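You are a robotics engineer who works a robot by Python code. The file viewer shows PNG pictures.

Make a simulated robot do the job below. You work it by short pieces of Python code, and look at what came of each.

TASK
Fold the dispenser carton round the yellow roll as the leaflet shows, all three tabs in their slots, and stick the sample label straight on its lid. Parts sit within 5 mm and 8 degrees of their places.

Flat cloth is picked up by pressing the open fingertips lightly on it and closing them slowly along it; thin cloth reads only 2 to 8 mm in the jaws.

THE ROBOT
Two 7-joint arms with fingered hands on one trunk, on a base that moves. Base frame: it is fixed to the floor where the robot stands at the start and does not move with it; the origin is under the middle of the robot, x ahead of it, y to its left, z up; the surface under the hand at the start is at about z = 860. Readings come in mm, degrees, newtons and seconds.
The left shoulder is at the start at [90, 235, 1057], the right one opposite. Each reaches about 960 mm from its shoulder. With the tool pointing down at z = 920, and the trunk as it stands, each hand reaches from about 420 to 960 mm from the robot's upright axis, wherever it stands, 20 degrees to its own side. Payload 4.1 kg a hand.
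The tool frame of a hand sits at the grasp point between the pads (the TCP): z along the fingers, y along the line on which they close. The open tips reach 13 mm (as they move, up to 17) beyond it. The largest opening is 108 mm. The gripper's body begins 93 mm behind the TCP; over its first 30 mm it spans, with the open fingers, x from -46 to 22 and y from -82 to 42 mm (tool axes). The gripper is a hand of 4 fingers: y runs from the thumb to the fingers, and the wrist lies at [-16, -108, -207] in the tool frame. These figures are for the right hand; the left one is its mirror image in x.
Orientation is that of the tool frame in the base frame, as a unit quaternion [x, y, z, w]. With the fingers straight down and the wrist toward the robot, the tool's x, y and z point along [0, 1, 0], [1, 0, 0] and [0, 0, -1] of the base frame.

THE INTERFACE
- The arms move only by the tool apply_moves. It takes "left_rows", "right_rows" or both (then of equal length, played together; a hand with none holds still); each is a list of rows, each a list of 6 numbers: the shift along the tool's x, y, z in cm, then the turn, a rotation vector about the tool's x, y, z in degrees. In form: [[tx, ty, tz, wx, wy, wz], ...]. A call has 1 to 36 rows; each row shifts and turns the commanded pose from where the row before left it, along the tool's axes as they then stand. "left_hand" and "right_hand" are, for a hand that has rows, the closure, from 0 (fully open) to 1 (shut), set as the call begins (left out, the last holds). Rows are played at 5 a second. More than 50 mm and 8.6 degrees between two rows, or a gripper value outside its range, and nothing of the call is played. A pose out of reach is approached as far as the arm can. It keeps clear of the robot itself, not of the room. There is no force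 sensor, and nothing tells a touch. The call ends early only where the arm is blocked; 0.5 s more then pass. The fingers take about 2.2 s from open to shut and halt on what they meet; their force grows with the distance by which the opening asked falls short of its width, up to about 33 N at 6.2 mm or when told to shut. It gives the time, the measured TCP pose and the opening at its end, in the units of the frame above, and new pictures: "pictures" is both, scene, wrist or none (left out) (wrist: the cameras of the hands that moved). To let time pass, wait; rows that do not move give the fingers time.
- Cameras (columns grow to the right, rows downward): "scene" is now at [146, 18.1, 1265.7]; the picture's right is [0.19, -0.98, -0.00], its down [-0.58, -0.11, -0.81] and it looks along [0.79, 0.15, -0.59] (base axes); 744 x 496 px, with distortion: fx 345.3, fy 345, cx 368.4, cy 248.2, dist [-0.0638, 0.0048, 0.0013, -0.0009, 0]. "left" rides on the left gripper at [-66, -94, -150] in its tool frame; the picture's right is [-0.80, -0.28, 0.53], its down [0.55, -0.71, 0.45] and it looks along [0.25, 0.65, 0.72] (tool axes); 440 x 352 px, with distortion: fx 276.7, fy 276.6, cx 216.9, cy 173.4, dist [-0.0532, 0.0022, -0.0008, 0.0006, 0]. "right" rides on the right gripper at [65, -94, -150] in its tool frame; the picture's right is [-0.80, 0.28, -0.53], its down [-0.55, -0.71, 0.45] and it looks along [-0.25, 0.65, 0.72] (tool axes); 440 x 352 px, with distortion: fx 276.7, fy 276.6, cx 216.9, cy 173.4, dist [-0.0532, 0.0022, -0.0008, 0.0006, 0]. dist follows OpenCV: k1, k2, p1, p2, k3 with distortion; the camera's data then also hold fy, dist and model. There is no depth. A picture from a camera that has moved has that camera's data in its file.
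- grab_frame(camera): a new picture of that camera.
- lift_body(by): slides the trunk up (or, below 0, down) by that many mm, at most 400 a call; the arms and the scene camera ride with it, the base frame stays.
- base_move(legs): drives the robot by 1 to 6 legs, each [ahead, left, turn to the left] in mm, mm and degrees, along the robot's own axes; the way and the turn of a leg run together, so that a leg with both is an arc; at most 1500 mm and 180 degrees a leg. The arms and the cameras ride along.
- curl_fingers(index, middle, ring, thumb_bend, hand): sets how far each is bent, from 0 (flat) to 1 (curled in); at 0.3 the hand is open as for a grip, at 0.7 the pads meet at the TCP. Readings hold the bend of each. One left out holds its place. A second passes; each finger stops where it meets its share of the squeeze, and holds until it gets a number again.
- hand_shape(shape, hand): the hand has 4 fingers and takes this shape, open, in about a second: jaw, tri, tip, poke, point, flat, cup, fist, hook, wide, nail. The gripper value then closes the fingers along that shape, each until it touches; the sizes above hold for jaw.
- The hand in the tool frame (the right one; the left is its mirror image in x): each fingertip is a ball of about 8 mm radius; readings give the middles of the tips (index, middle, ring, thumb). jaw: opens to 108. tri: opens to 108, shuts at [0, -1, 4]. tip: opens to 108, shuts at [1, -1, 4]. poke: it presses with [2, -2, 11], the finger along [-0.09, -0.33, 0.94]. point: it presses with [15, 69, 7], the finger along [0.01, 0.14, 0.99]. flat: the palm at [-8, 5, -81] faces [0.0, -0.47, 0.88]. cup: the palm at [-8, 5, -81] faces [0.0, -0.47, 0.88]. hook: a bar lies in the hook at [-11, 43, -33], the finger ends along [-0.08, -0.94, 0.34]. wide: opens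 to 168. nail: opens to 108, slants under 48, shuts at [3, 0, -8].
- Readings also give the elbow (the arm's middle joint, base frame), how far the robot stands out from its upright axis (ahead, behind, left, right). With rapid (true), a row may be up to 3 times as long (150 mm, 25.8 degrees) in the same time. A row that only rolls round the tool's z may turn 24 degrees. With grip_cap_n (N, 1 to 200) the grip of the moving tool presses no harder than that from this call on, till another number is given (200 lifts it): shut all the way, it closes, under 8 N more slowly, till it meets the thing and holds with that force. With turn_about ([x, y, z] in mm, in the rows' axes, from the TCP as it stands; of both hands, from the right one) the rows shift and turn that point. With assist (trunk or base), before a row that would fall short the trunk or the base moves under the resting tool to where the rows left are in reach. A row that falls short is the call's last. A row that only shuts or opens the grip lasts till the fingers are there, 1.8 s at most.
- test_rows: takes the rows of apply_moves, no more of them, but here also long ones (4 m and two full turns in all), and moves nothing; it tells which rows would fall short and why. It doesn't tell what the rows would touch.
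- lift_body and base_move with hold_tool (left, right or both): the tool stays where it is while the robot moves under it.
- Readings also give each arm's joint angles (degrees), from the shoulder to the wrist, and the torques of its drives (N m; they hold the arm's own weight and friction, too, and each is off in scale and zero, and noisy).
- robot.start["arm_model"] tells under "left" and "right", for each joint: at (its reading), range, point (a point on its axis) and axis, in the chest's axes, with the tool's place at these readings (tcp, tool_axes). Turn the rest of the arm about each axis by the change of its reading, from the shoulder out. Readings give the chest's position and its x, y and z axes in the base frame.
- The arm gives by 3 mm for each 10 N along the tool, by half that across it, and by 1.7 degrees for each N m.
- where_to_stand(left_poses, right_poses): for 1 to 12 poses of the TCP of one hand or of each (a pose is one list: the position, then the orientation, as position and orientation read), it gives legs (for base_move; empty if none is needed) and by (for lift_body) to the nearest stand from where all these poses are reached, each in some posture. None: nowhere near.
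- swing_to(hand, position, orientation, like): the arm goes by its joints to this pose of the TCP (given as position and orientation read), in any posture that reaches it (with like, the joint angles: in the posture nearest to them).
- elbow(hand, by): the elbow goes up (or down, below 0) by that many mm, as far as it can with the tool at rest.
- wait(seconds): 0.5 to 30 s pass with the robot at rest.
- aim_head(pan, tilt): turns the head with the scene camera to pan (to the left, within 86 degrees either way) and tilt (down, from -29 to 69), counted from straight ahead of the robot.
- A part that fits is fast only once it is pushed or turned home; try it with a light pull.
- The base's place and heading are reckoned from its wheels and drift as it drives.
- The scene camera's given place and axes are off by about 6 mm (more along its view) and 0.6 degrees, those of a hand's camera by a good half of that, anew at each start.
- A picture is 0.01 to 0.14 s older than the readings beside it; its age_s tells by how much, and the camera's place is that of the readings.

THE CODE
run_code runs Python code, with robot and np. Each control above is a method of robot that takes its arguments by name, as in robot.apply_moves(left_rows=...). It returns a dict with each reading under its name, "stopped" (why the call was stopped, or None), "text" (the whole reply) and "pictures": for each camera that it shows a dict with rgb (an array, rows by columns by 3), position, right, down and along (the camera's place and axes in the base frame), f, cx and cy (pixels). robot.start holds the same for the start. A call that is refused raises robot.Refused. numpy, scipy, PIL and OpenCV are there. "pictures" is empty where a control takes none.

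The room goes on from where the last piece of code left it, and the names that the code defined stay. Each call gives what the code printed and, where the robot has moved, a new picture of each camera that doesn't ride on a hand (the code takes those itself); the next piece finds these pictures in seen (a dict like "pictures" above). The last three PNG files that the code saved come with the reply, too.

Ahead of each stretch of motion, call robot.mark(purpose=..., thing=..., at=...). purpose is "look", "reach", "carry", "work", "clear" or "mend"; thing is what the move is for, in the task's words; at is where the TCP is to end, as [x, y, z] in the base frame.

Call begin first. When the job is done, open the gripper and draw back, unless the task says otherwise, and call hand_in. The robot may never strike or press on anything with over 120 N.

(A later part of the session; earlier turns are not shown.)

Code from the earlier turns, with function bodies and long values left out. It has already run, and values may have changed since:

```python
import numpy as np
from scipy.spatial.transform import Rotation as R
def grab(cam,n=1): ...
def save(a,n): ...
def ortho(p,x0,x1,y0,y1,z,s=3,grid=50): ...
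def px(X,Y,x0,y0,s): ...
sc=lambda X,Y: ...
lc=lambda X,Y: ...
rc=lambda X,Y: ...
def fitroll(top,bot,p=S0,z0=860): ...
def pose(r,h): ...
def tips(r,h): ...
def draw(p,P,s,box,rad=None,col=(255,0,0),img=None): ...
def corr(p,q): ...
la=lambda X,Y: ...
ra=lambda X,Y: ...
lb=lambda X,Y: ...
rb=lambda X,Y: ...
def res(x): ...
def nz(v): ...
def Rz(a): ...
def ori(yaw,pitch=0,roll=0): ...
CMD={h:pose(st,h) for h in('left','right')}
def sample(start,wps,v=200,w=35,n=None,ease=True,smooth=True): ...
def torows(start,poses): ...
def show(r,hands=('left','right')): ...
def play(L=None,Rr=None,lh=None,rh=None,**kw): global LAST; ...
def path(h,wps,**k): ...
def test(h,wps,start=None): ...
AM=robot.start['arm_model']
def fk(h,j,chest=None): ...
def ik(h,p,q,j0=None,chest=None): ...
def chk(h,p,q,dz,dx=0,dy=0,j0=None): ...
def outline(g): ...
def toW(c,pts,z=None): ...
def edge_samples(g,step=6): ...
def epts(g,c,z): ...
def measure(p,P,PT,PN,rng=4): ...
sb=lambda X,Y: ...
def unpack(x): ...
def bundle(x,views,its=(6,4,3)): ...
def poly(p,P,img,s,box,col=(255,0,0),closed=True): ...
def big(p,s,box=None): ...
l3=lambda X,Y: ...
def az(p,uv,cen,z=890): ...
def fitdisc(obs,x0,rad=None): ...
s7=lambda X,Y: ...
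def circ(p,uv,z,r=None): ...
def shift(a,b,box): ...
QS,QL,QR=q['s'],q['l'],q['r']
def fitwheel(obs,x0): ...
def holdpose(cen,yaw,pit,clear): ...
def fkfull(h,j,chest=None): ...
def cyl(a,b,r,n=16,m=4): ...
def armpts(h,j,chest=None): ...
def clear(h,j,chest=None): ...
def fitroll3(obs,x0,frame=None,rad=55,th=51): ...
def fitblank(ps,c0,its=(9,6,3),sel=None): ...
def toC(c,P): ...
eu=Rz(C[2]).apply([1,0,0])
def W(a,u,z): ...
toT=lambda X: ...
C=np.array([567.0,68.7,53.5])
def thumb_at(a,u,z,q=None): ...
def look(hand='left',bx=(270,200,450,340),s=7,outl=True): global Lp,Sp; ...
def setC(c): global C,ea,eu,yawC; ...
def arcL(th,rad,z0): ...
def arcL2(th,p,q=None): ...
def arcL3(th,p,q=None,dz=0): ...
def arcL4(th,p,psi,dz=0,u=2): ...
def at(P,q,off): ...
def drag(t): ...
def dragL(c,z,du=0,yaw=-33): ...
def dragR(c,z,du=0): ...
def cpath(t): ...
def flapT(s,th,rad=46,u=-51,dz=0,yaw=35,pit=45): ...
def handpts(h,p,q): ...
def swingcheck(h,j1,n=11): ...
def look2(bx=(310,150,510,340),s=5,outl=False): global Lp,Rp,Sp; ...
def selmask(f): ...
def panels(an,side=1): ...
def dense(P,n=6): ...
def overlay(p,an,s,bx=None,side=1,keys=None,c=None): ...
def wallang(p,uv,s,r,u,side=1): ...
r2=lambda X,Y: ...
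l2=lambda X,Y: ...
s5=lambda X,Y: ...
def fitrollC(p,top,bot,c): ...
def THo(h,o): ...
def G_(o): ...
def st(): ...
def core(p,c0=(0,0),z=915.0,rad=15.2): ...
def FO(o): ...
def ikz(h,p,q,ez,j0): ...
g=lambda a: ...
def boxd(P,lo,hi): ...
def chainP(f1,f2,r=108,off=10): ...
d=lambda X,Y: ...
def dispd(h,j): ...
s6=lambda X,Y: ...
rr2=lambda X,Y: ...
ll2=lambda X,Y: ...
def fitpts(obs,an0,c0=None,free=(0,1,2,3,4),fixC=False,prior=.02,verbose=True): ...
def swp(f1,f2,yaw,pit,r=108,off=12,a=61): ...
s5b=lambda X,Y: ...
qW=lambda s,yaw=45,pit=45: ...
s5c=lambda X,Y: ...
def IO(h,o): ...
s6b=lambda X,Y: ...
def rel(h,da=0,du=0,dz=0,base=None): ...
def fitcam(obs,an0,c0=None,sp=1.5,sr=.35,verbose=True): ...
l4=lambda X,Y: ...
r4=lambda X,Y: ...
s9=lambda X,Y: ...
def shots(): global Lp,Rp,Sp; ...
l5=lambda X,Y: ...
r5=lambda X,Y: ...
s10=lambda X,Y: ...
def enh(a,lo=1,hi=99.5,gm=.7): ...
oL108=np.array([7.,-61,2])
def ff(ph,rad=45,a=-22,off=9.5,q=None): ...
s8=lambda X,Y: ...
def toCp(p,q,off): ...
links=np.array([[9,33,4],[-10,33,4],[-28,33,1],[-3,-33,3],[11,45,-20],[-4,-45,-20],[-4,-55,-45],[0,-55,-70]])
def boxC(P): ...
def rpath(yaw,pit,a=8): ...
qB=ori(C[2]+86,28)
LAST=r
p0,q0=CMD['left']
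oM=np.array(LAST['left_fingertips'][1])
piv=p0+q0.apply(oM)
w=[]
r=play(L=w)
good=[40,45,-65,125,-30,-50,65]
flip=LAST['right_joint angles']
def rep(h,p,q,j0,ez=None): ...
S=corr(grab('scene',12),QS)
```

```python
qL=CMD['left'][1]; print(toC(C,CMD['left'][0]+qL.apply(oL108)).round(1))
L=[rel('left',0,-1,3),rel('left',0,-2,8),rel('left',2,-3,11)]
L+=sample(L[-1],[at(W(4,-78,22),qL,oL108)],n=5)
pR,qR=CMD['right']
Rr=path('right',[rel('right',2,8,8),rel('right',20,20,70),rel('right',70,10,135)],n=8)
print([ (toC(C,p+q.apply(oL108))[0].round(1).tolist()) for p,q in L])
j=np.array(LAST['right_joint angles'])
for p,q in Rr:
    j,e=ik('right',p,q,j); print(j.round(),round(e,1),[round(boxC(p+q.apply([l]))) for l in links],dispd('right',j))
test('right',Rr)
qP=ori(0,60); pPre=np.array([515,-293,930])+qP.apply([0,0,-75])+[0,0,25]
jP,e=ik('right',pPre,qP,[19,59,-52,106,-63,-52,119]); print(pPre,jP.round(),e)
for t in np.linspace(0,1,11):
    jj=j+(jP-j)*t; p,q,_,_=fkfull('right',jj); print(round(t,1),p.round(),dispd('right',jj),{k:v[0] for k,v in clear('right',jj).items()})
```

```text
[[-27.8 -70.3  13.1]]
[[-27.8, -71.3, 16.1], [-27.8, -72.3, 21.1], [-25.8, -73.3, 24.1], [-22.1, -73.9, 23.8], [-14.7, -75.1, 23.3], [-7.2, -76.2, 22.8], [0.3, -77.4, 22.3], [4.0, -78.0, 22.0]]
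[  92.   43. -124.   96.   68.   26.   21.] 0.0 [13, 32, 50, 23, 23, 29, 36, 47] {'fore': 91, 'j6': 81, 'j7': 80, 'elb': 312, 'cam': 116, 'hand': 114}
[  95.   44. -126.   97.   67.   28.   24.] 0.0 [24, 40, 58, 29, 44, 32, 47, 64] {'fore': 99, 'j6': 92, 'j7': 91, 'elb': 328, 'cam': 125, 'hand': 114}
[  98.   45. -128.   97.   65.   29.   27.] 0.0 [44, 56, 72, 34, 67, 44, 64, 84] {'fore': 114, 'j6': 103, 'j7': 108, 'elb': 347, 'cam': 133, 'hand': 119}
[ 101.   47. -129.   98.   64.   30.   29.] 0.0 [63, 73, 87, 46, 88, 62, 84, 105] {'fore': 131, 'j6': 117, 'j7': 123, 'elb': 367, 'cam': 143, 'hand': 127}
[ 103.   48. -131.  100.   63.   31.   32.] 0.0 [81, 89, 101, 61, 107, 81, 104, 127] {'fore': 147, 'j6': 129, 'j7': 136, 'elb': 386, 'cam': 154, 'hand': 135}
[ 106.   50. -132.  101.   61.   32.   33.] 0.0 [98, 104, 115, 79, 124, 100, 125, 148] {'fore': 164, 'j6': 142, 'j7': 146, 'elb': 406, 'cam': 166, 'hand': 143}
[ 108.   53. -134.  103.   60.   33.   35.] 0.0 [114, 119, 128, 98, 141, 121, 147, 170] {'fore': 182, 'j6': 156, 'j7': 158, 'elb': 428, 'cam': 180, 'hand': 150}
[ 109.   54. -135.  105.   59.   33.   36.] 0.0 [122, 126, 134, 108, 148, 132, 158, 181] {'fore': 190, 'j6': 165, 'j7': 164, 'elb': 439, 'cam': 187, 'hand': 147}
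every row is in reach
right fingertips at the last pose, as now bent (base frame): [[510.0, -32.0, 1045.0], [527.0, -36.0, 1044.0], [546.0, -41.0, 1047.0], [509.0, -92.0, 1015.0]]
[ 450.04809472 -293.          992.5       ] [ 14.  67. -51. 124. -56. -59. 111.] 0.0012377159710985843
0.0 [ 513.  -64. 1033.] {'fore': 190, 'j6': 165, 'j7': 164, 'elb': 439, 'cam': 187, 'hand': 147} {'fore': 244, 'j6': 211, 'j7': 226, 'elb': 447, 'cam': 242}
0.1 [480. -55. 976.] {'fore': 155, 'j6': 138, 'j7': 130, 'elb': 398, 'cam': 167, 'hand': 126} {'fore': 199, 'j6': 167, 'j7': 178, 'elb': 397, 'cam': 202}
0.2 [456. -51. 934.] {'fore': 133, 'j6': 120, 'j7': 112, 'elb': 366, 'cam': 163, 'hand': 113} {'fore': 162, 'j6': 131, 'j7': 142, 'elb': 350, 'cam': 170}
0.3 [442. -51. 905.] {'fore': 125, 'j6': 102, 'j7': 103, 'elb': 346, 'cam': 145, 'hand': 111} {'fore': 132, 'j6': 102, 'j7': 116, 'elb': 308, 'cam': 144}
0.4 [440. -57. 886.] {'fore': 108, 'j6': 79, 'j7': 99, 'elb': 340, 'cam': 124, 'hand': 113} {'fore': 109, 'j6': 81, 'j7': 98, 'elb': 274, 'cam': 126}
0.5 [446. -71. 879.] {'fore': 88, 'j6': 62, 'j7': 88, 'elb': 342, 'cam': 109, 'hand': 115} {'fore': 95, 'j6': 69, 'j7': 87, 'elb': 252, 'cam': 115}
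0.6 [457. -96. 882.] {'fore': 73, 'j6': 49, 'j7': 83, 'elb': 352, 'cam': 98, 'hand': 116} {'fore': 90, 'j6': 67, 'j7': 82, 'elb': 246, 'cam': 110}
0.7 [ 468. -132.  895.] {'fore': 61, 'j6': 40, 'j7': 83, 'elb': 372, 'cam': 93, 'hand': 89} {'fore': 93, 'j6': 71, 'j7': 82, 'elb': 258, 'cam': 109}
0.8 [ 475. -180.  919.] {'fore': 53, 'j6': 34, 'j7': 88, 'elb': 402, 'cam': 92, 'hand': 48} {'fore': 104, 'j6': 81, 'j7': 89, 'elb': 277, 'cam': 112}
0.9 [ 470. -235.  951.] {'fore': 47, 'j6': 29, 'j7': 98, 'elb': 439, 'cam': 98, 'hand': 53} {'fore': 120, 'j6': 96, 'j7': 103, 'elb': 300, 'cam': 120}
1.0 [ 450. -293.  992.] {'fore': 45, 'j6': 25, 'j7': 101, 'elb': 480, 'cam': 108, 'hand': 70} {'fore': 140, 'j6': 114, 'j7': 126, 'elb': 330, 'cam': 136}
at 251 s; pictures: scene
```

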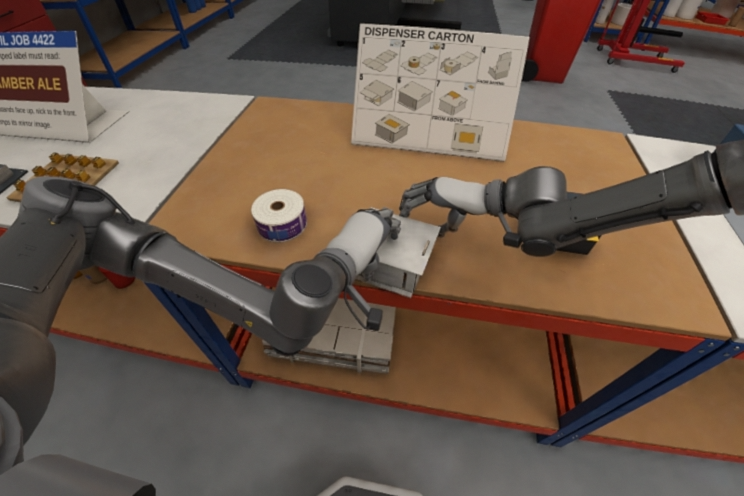

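```python
def swing_eval(j0,j1,h='right',n=15):
    P=[];D=[]
    for t in np.linspace(0,1,n):
        jj=j0+(j1-j0)*t; p,q,_,_=fkfull(h,jj); P.append(p); D.append(min(dispd(h,jj).values()))
    P=np.array(P); d=P[-1]-P[0]; dev=np.linalg.norm(np.cross(P-P[0],d/np.linalg.norm(d)),axis=1).max()
    return dict(zmin=int(P[:,2].min()),dev=int(dev),len=int(np.linalg.norm(np.diff(P,axis=0),axis=1).sum()),disp=min(D),ymax=int(P[:,1].max()))
jn=np.array(LAST['right_joint angles'])
for X in [(rel('right',70,10,135)[0],qB),(np.array([500,-130,1040]),ori(45,28)),(np.array([480,-170,1040]),ori(30,35))]:
    j=jn
    for p,q in path('right',[rel('right',20,20,70),X],n=10): j,e=ik('right',p,q,j)
    print('X',X[0].round(),j.round(),e, fkfull('right',j)[2][3].round())
    for ez in(1000,1080,1160,1240,1300):
        jq,e=ikz('right',pPre,qP,ez,[40,60,-70,124,-56,-70,111]); print('   ',ez,jq,e,swing_eval(j,jq))
```

```text
X [ 513.  -64. 1033.] [ 109.   54. -135.  105.   59.   33.   36.] 7.408864996844961e-05 [ 264. -411. 1373.]
    1000 [  7.  61. -40. 123. -56. -52. 104.] 0.0 {'zmin': 893, 'dev': 165, 'len': 471, 'disp': 23, 'ymax': -21}
    1080 [ 23.  72. -62. 124. -56. -65. 117.] 0.0 {'zmin': 870, 'dev': 158, 'len': 427, 'disp': 27, 'ymax': -64}
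    1160 [ 48.  77. -95. 125. -54. -79. 129.] 0.0 {'zmin': 854, 'dev': 154, 'len': 419, 'disp': 0, 'ymax': -64}
    1240 [  79.   72. -134.  125.  -49.  -94.  143.] 0.0 {'zmin': 858, 'dev': 148, 'len': 438, 'disp': 0, 'ymax': -64}
    1300 [  87.   67. -146.  125.  -45.  -99.  149.] 0.1 {'zmin': 854, 'dev': 142, 'len': 450, 'disp': 0, 'ymax': -64}
X [ 500 -130 1040] [ 126.   55. -144.  125.  141.   33.  -20.] 0.00041931979440122923 [ 222. -392. 1455.]
    1000 [  7.  61. -40. 123. -56. -52. 104.] 0.0 {'zmin': 909, 'dev': 222, 'len': 590, 'disp': 23, 'ymax': 3}
    1080 [ 23.  72. -62. 124. -56. -65. 117.] 0.0 {'zmin': 870, 'dev': 201, 'len': 525, 'disp': 22, 'ymax': -58}
    1160 [ 48.  77. -95. 125. -54. -79. 129.] 0.0 {'zmin': 845, 'dev': 181, 'len': 500, 'disp': 1, 'ymax': -103}
    1240 [  79.   72. -134.  125.  -49.  -94.  143.] 0.0 {'zmin': 850, 'dev': 155, 'len': 521, 'disp': 0, 'ymax': -125}
    1300 [  87.   67. -146.  125.  -45.  -99.  149.] 0.1 {'zmin': 851, 'dev': 143, 'len': 543, 'disp': 0, 'ymax': -129}
X [ 480 -170 1040] [ 126.   57. -146.  134.  157.   52.  -30.] 0.00029060272246971523 [ 216. -404. 1454.]
    1000 [  7.  61. -40. 123. -56. -52. 104.] 0.0 {'zmin': 921, 'dev': 248, 'len': 684, 'disp': 23, 'ymax': 24}
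    1080 [ 23.  72. -62. 124. -56. -65. 117.] 0.0 {'zmin': 875, 'dev': 232, 'len': 623, 'disp': 27, 'ymax': -31}
    1160 [ 48.  77. -95. 125. -54. -79. 129.] 0.0 {'zmin': 840, 'dev': 218, 'len': 595, 'disp': 8, 'ymax': -80}
    1240 [  79.   72. -134.  125.  -49.  -94.  143.] 0.0 {'zmin': 837, 'dev': 200, 'len': 609, 'disp': 0, 'ymax': -119}
    1300 [  87.   67. -146.  125.  -45.  -99.  149.] 0.1 {'zmin': 836, 'dev': 193, 'len': 628, 'disp': 16, 'ymax': -127}
at 251 s; pictures: none, as the robot has not moved
```

```python
X=(np.array([515,-75,1020.]),ori(62,40))
Rr=path('right',[rel('right',2,8,8),rel('right',20,20,65),X],n=8)
j=jn
for p,q in Rr:
    j,e=ikz('right',p,q,1260,j); print(j.round(),e,[round(boxC(p+q.apply([l]))) for l in links],min(dispd('right',j).values()))
robot.mark(purpose='clear',thing='closed carton',at=list(X[0]))
r=play(L=L,Rr=Rr,lh=0); st(); shots()
```

```text
[  92.   43. -123.   96.   66.   26.   22.] 0.0 [13, 32, 50, 24, 25, 29, 37, 48] 83
[  91.   47. -119.   96.   55.   24.   32.] 0.0 [29, 45, 62, 31, 52, 35, 52, 70] 89
[  89.   50. -115.   95.   42.   23.   43.] 0.0 [53, 64, 79, 39, 77, 53, 74, 95] 81
[  88.   54. -111.  100.   46.   19.   39.] 0.0 [72, 81, 94, 50, 96, 68, 90, 112] 108
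[  86.   58. -107.  105.   59.   15.   27.] 0.0 [89, 97, 109, 63, 114, 83, 106, 128] 116
[  85.   62. -101.  111.   78.   11.    8.] 0.0 [103, 110, 121, 77, 128, 97, 121, 144] 130
[ 83.  65. -96. 115. 102.  10. -14.] 0.0 [114, 120, 130, 90, 139, 111, 135, 158] 127
[ 82.  67. -94. 117. 112.  10. -23.] 0.0 [118, 124, 133, 96, 143, 118, 142, 165] 124
left [412.3  36.7 921.2] err [-1.3  0.1  2.8] [-0.3  0.   0.1] open 104.0 jaw j [58.2, 46.1, -97.6, 130.6, -23.6, -82.6, 104.0] elb [252.2, 442.4, 1078.4]
right [ 514.3  -76.8 1019.8] err [-0.7 -1.8 -0.2] [0.  0.1 0.1] open 50.9 jaw j [90.8, 66.3, -106.9, 118.4, 106.2, 18.5, -15.1] elb [231.8, -493.2, 1298.1]
left tipsC [[31.0, 19.9, 93.3], [12.2, 23.4, 92.7], [-5.3, 21.9, 97.0], [5.0, -79.1, 24.5]]
right tipsC [[80.5, 88.7, 178.4], [86.8, 106.8, 178.0], [93.3, 124.1, 180.8], [132.5, 85.3, 136.5]]
at 254 s; pictures: scene, l.png, r.png, a.png
```

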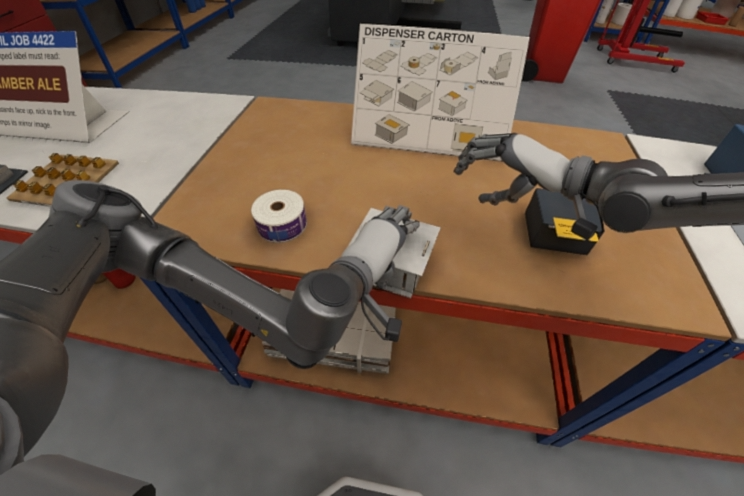

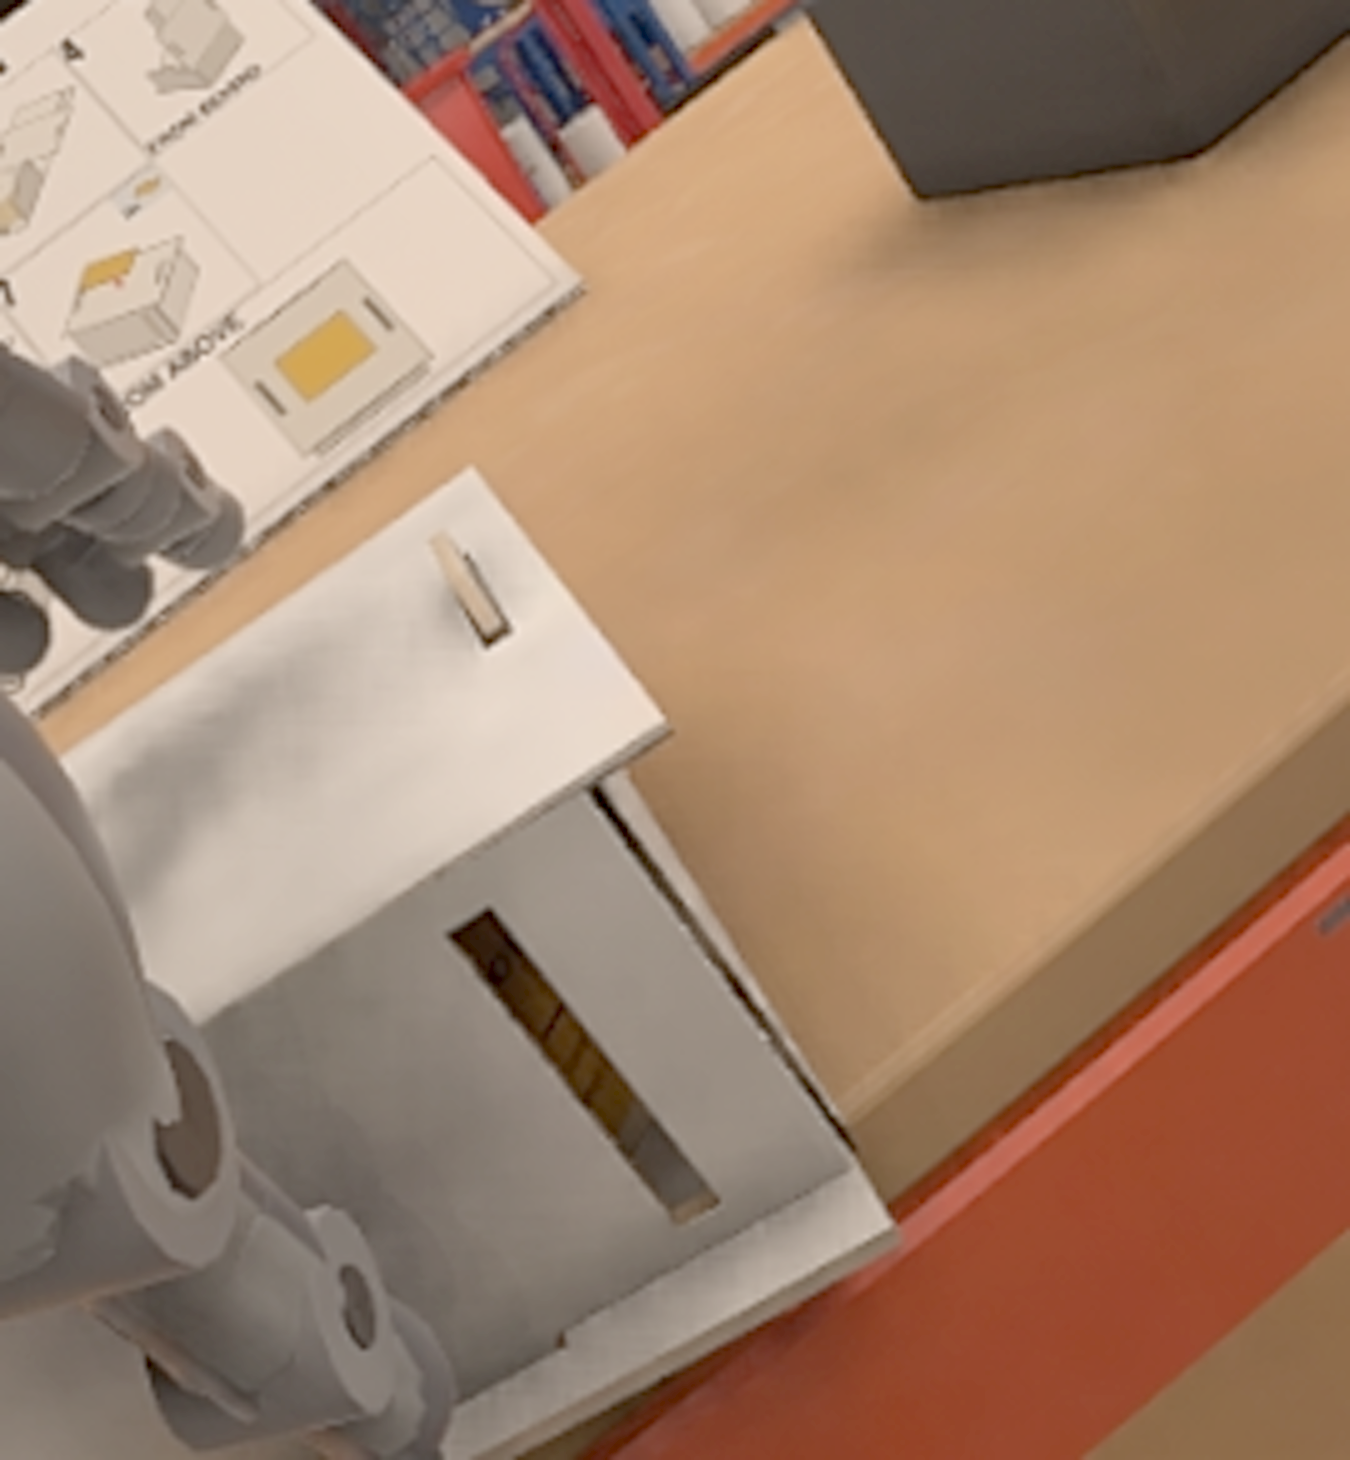

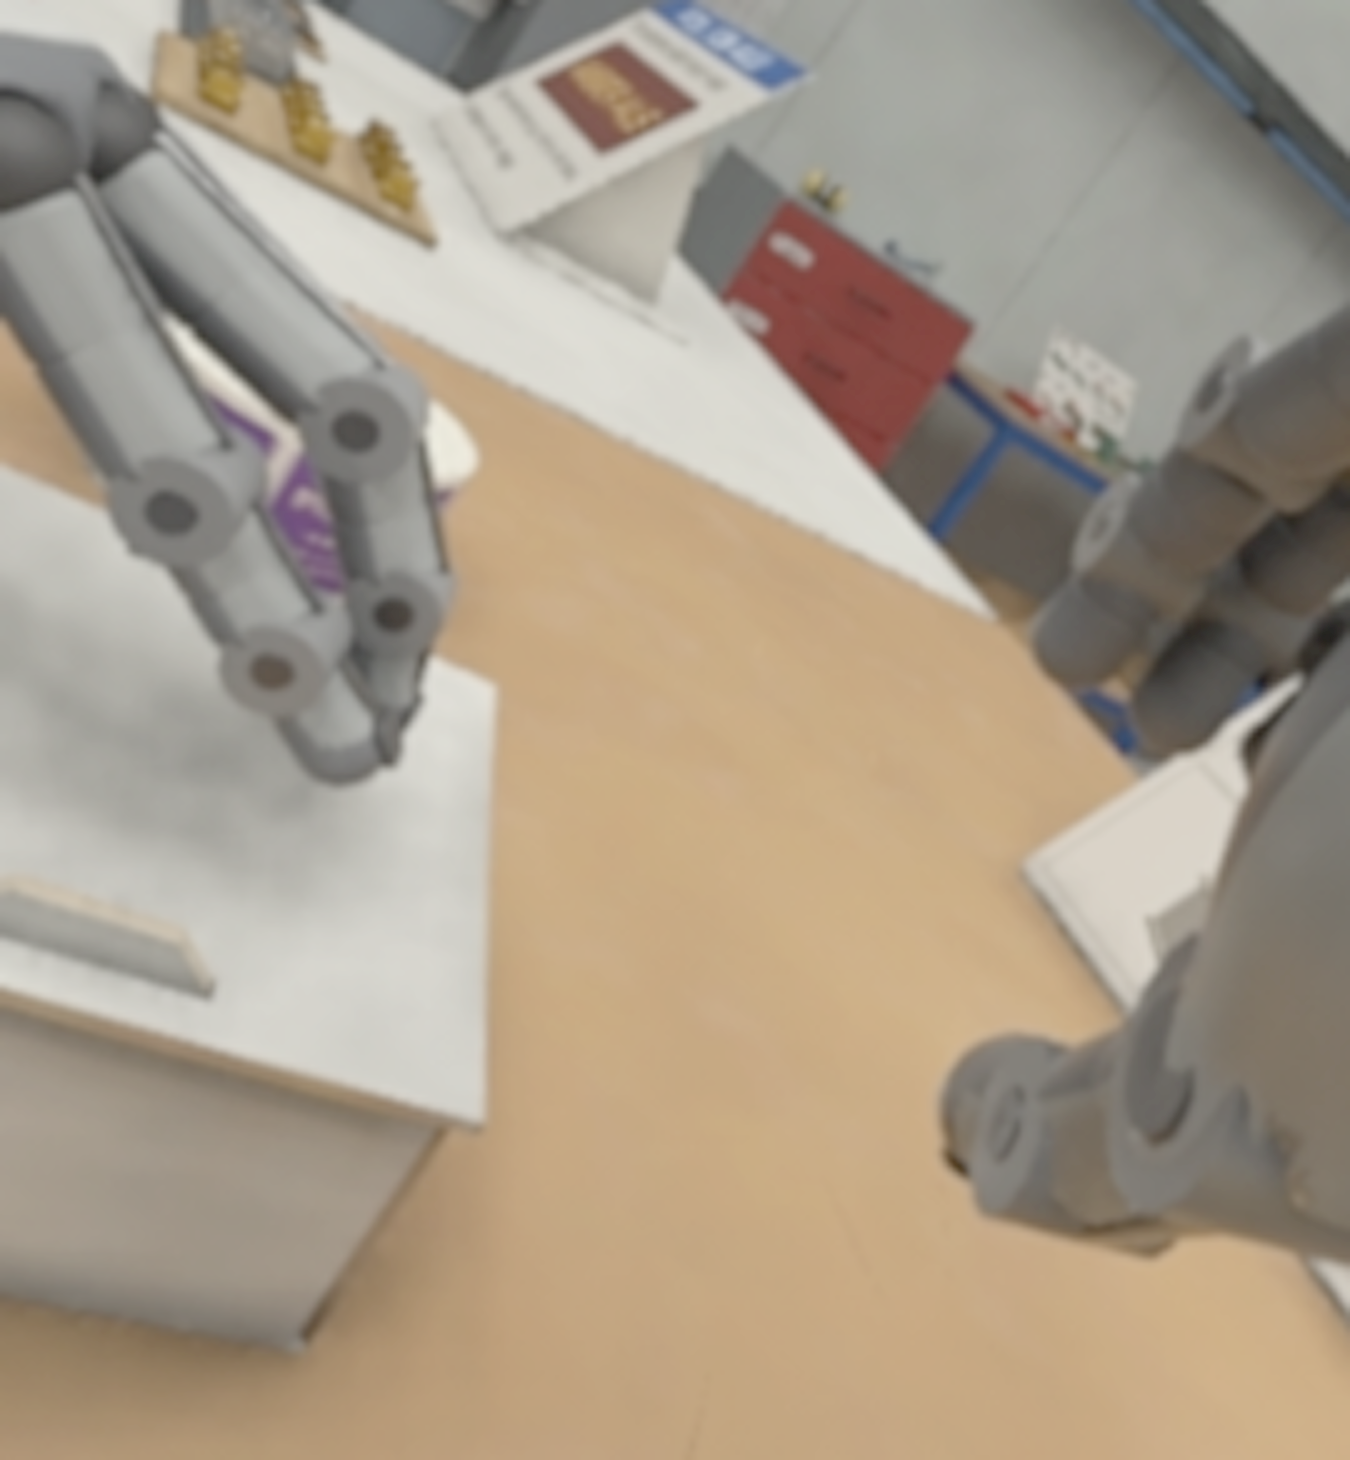

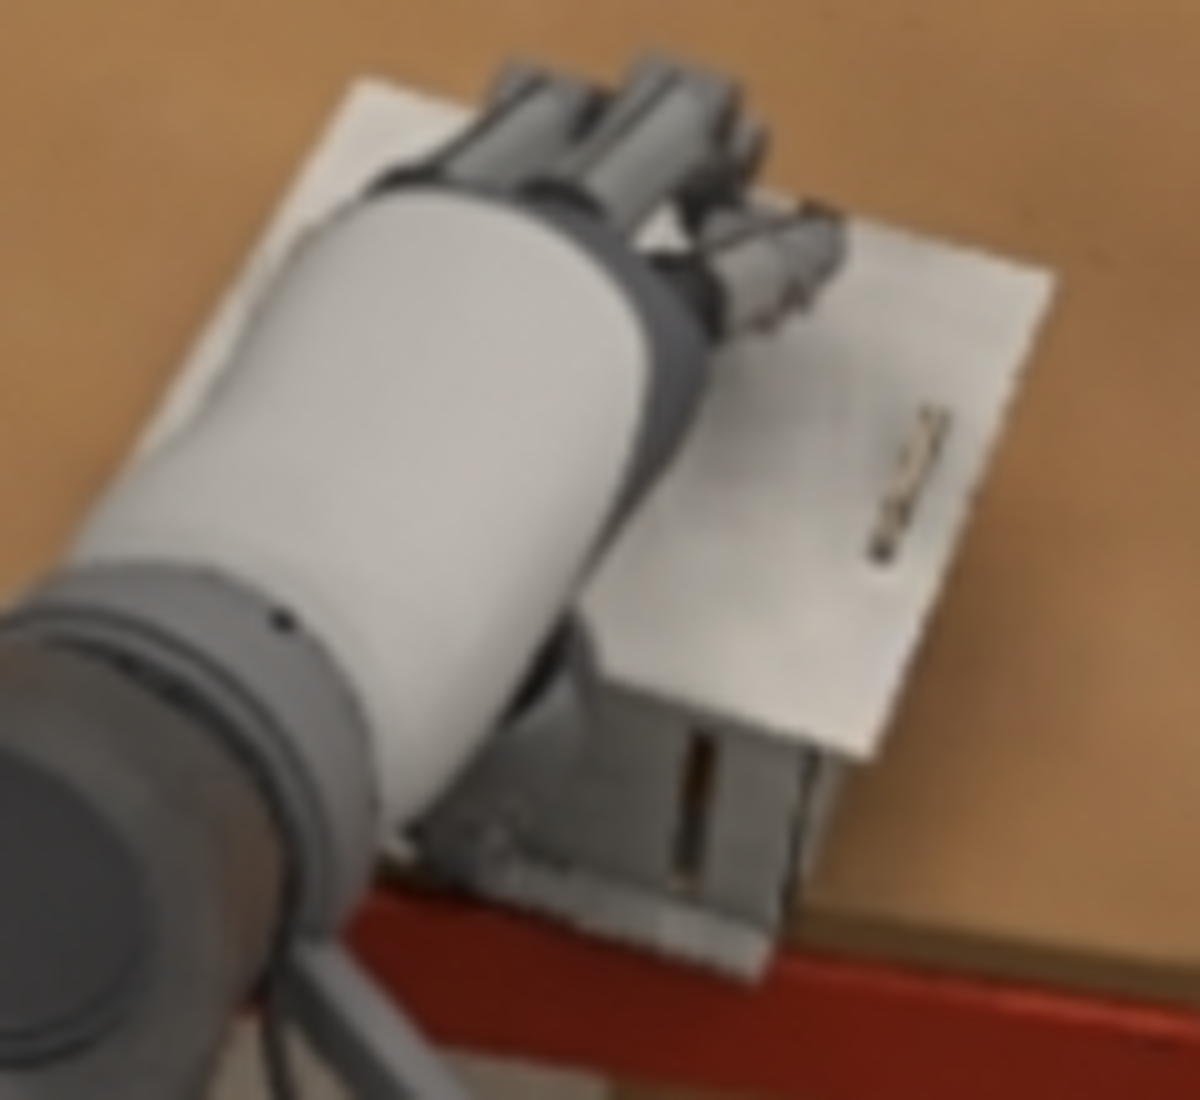

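```python
j0=np.array(LAST['right_joint angles']); res=[]
for pos in [(470,-200,1030),(450,-270,1030),(450,-293,1000),(480,-160,1050),(450,-250,1070),(440,-293,1060)]:
  for yaw,pit in[(0,60),(0,45),(10,45),(20,40),(0,30),(30,30),(15,30)]:
    for ez in(1000,1060,1120,1200):
        jq,e=ikz('right',np.array(pos,float),ori(yaw,pit),ez,[35,65,-60,124,-40,-50,100])
        if e>.5 or jq[5]>-12: continue
        s=swing_eval(j0,jq,n=9); res.append((s['len'],pos,yaw,pit,ez,jq,s))
ok=[x for x in res if x[6]['zmin']>=min(1020,x[1][2])-35]
for x in sorted(ok,key=lambda x:x[0]+np.linalg.norm(np.array(x[1])-pPre))[:14]: print(x[1:])
print(len(res),len(ok))
```

```text
((450, -293, 1000), 30, 30, 1200, array([ 30.,  89., -55., 124., -10., -14.,  92.]), {'zmin': 990, 'dev': 24, 'len': 233, 'disp': 73, 'ymax': -77})
((450, -270, 1030), 30, 30, 1200, array([ 32.,  89., -52., 131.,   6., -22.,  78.]), {'zmin': 1003, 'dev': 38, 'len': 228, 'disp': 90, 'ymax': -77})
((450, -293, 1000), 30, 30, 1120, array([ 14.,  78., -30., 131.,  26., -26.,  50.]), {'zmin': 991, 'dev': 51, 'len': 265, 'disp': 83, 'ymax': -70})
((450, -293, 1000), 20, 40, 1120, array([ 13.,  79., -39., 127., -24., -27.,  96.]), {'zmin': 968, 'dev': 58, 'len': 272, 'disp': 69, 'ymax': -73})
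((470, -200, 1030), 30, 30, 1200, array([ 53.,  81., -72., 131.,   2., -32.,  86.]), {'zmin': 989, 'dev': 58, 'len': 187, 'disp': 96, 'ymax': -77})
((450, -270, 1030), 30, 30, 1120, array([ 18.,  77., -29., 134.,  30., -33.,  49.]), {'zmin': 1005, 'dev': 59, 'len': 262, 'disp': 94, 'ymax': -66})
((450, -250, 1070), 30, 30, 1200, array([ 35.,  87., -46., 135.,  21., -29.,  68.]), {'zmin': 1022, 'dev': 44, 'len': 224, 'disp': 113, 'ymax': -76})
((450, -293, 1000), 20, 40, 1060, array([  6.,  70., -28., 130.,  -7., -30.,  72.]), {'zmin': 973, 'dev': 74, 'len': 309, 'disp': 74, 'ymax': -59})
((450, -293, 1000), 30, 30, 1060, array([  9.,  69., -18., 132.,  39., -36.,  33.]), {'zmin': 994, 'dev': 65, 'len': 310, 'disp': 79, 'ymax': -53})
((440, -293, 1060), 30, 30, 1200, array([ 20.,  90., -33., 134.,  25., -23.,  61.]), {'zmin': 1022, 'dev': 33, 'len': 250, 'disp': 103, 'ymax': -77})
((470, -200, 1030), 30, 30, 1120, array([ 35.,  73., -48., 133.,  18., -40.,  62.]), {'zmin': 987, 'dev': 74, 'len': 225, 'disp': 88, 'ymax': -62})
((480, -160, 1050), 30, 30, 1200, array([ 59.,  76., -74., 132.,   7., -39.,  83.]), {'zmin': 990, 'dev': 69, 'len': 182, 'disp': 116, 'ymax': -71})
((440, -293, 1060), 20, 40, 1200, array([ 20.,  91., -43., 132., -22., -29., 105.]), {'zmin': 996, 'dev': 50, 'len': 271, 'disp': 90, 'ymax': -77})
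((450, -293, 1000), 15, 30, 1060, array([ 13.,  69., -28., 135.,  12., -48.,  60.]), {'zmin': 969, 'dev': 89, 'len': 332, 'disp': 69, 'ymax': -54})
161 49
at 254 s; pictures: none, as the robot has not moved
```

```python
qL=CMD['left'][1]
qW=ori(-48,28)
L=path('left',[at(W(5,-68,21),qL,oL108),at(W(6,-22,21),qL,oL108)],v=45)
pk=(np.array([450,190,1010.]),qW)
L2=sample(L[-1],[at(W(3,-42,30),qL,oL108),at(W(-12,-55,85),ori(C[2]-18,33),oL108),pk],v=150,w=35)
j=np.array(LAST['left_joint angles'])
for p,q in (L+L2)[::2]+[L2[-1]]:
    j,e=ikz('left',p,q,1085,j); print(p.round(),j,e,clear('left',j))
test('left',L+L2)
```

```text
[417.  35. 918.] [ 60.  46. -99. 129. -23. -81. 106.] 0.0 {'fore': (157, 186), 'j6': (145, 242), 'j7': (122, 212), 'elb': (183, 227), 'cam': (159, 308)}
[433.  31. 917.] [ 60.  46. -97. 127. -22. -79. 105.] 0.0 {'fore': (146, 180), 'j6': (132, 229), 'j7': (116, 204), 'elb': (182, 228), 'cam': (149, 299)}
[448.  28. 917.] [ 60.  45. -96. 124. -21. -77. 105.] 0.0 {'fore': (131, 172), 'j6': (116, 219), 'j7': (104, 196), 'elb': (178, 223), 'cam': (135, 292)}
[464.  25. 917.] [ 60.  45. -94. 122. -20. -74. 105.] 0.0 {'fore': (120, 166), 'j6': (104, 207), 'j7': (101, 190), 'elb': (178, 223), 'cam': (130, 286)}
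[454.  29. 923.] [ 60.  46. -94. 124. -20. -76. 104.] 0.0 {'fore': (130, 172), 'j6': (113, 211), 'j7': (110, 192), 'elb': (182, 229), 'cam': (137, 285)}
[435.  38. 977.] [ 53.  53. -80. 133. -12. -64.  88.] 0.0 {'fore': (178, 204), 'j6': (159, 225), 'j7': (163, 204), 'elb': (199, 272), 'cam': (196, 287)}
[436.  66. 996.] [ 47.  59. -68. 135.   0. -51.  74.] 0.0 {'fore': (196, 217), 'j6': (177, 219), 'j7': (184, 192), 'elb': (225, 315), 'cam': (216, 266)}
[ 441.  127. 1007.] [ 36.  65. -50. 135.  24. -38.  50.] 0.0 {'fore': (214, 217), 'j6': (201, 215), 'j7': (195, 170), 'elb': (261, 369), 'cam': (225, 233)}
[ 450.  190. 1010.] [ 27.  68. -32. 132.  56. -35.  19.] 0.0 {'fore': (239, 228), 'j6': (237, 215), 'j7': (201, 160), 'elb': (290, 404), 'cam': (226, 211)}
[ 450.  190. 1010.] [ 27.  68. -32. 132.  56. -35.  19.] 0.0 {'fore': (239, 228), 'j6': (237, 215), 'j7': (201, 160), 'elb': (290, 404), 'cam': (226, 211)}
every row is in reach
left fingertips at the last pose, as now bent (base frame): [[479.0, 143.0, 1038.0], [494.0, 154.0, 1037.0], [506.0, 168.0, 1042.0], [419.0, 234.0, 982.0]]
at 254 s; pictures: scene
```

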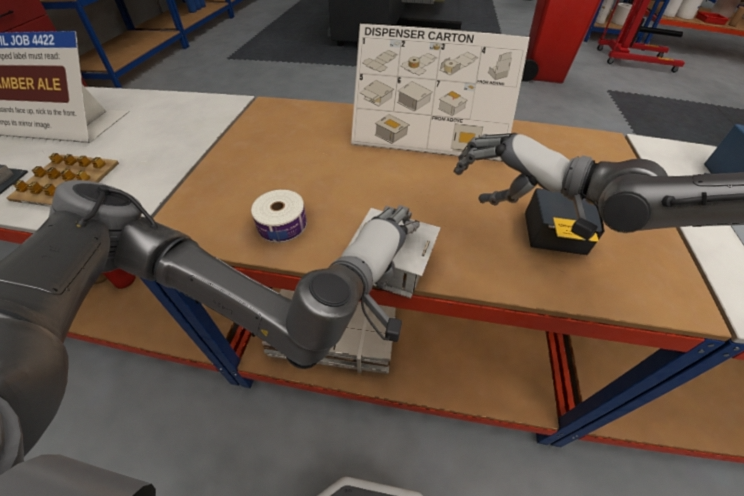

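```python
Y=np.array([450,-293,1005.]); qY=ori(18,41)
jq,e=ikz('right',Y,qY,1120,[13,79,-39,127,-24,-27,96]); print(jq,e,swing_eval(j0,jq))
robot.mark(purpose='reach',thing='sample label',at=list(Y))
r=robot.swing_to(hand='right',position=[float(x) for x in Y],orientation=[float(x) for x in qY.as_quat()],like=[float(x) for x in jq]); LAST=r
CMD['right']=pose(r,'right'); show(r)
RA=corr(grab('right',8),QR); save(g(big(RA,4)),'r.png')
robot.mark(purpose='carry',thing='closed carton, fully onto the bench',at=list(L[-1][0]))
r=play(L=L)
robot.mark(purpose='clear',thing='closed carton',at=list(pk[0]))
r=play(L=L2,lh=0.6)
Sp=corr(grab('scene',10),QS); save(big(Sp,10,(345,175,465,285)),'a.png'); save(big(Sp,10,(515,180,625,265)),'l.png')
```

```text
[ 13.  79. -40. 128. -25. -31.  97.] 0.0 {'zmin': 959, 'dev': 66, 'len': 286, 'disp': 60, 'ymax': -74}
left [412.2  36.6 921.4] err [-1.4 -0.   3. ] [-0.2  0.1  0.1] open 104.0 jaw j [58.5, 46.4, -97.5, 130.9, -23.2, -82.6, 104.0] elb [248.6, 442.4, 1074.9]
right [ 449.6 -292.1 1003.5] err [0. 0. 0.] [0. 0. 0.] open 50.9 jaw j [11.4, 78.4, -36.7, 129.0, -21.6, -31.0, 93.0] elb [5.4, -609.6, 1111.6]
left [466.9  24.1 919.5] err [-1.4 -0.4  2.1] [-0.1  0.1  0.3] open 107.4 jaw j [60.8, 45.0, -94.4, 122.4, -19.0, -75.0, 104.8] elb [263.5, 432.8, 1085.9]
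left [ 446.5  191.  1012.3] err [-3.5  1.   2.3] [ 0.1 -0.1  0.2] open 47.8 jaw j [59.6, 84.8, -82.7, 122.3, -15.4, -4.6, 96.8] elb [108.9, 587.6, 1234.4]
at 262 s; pictures: scene, r.png, a.png, l.png
```

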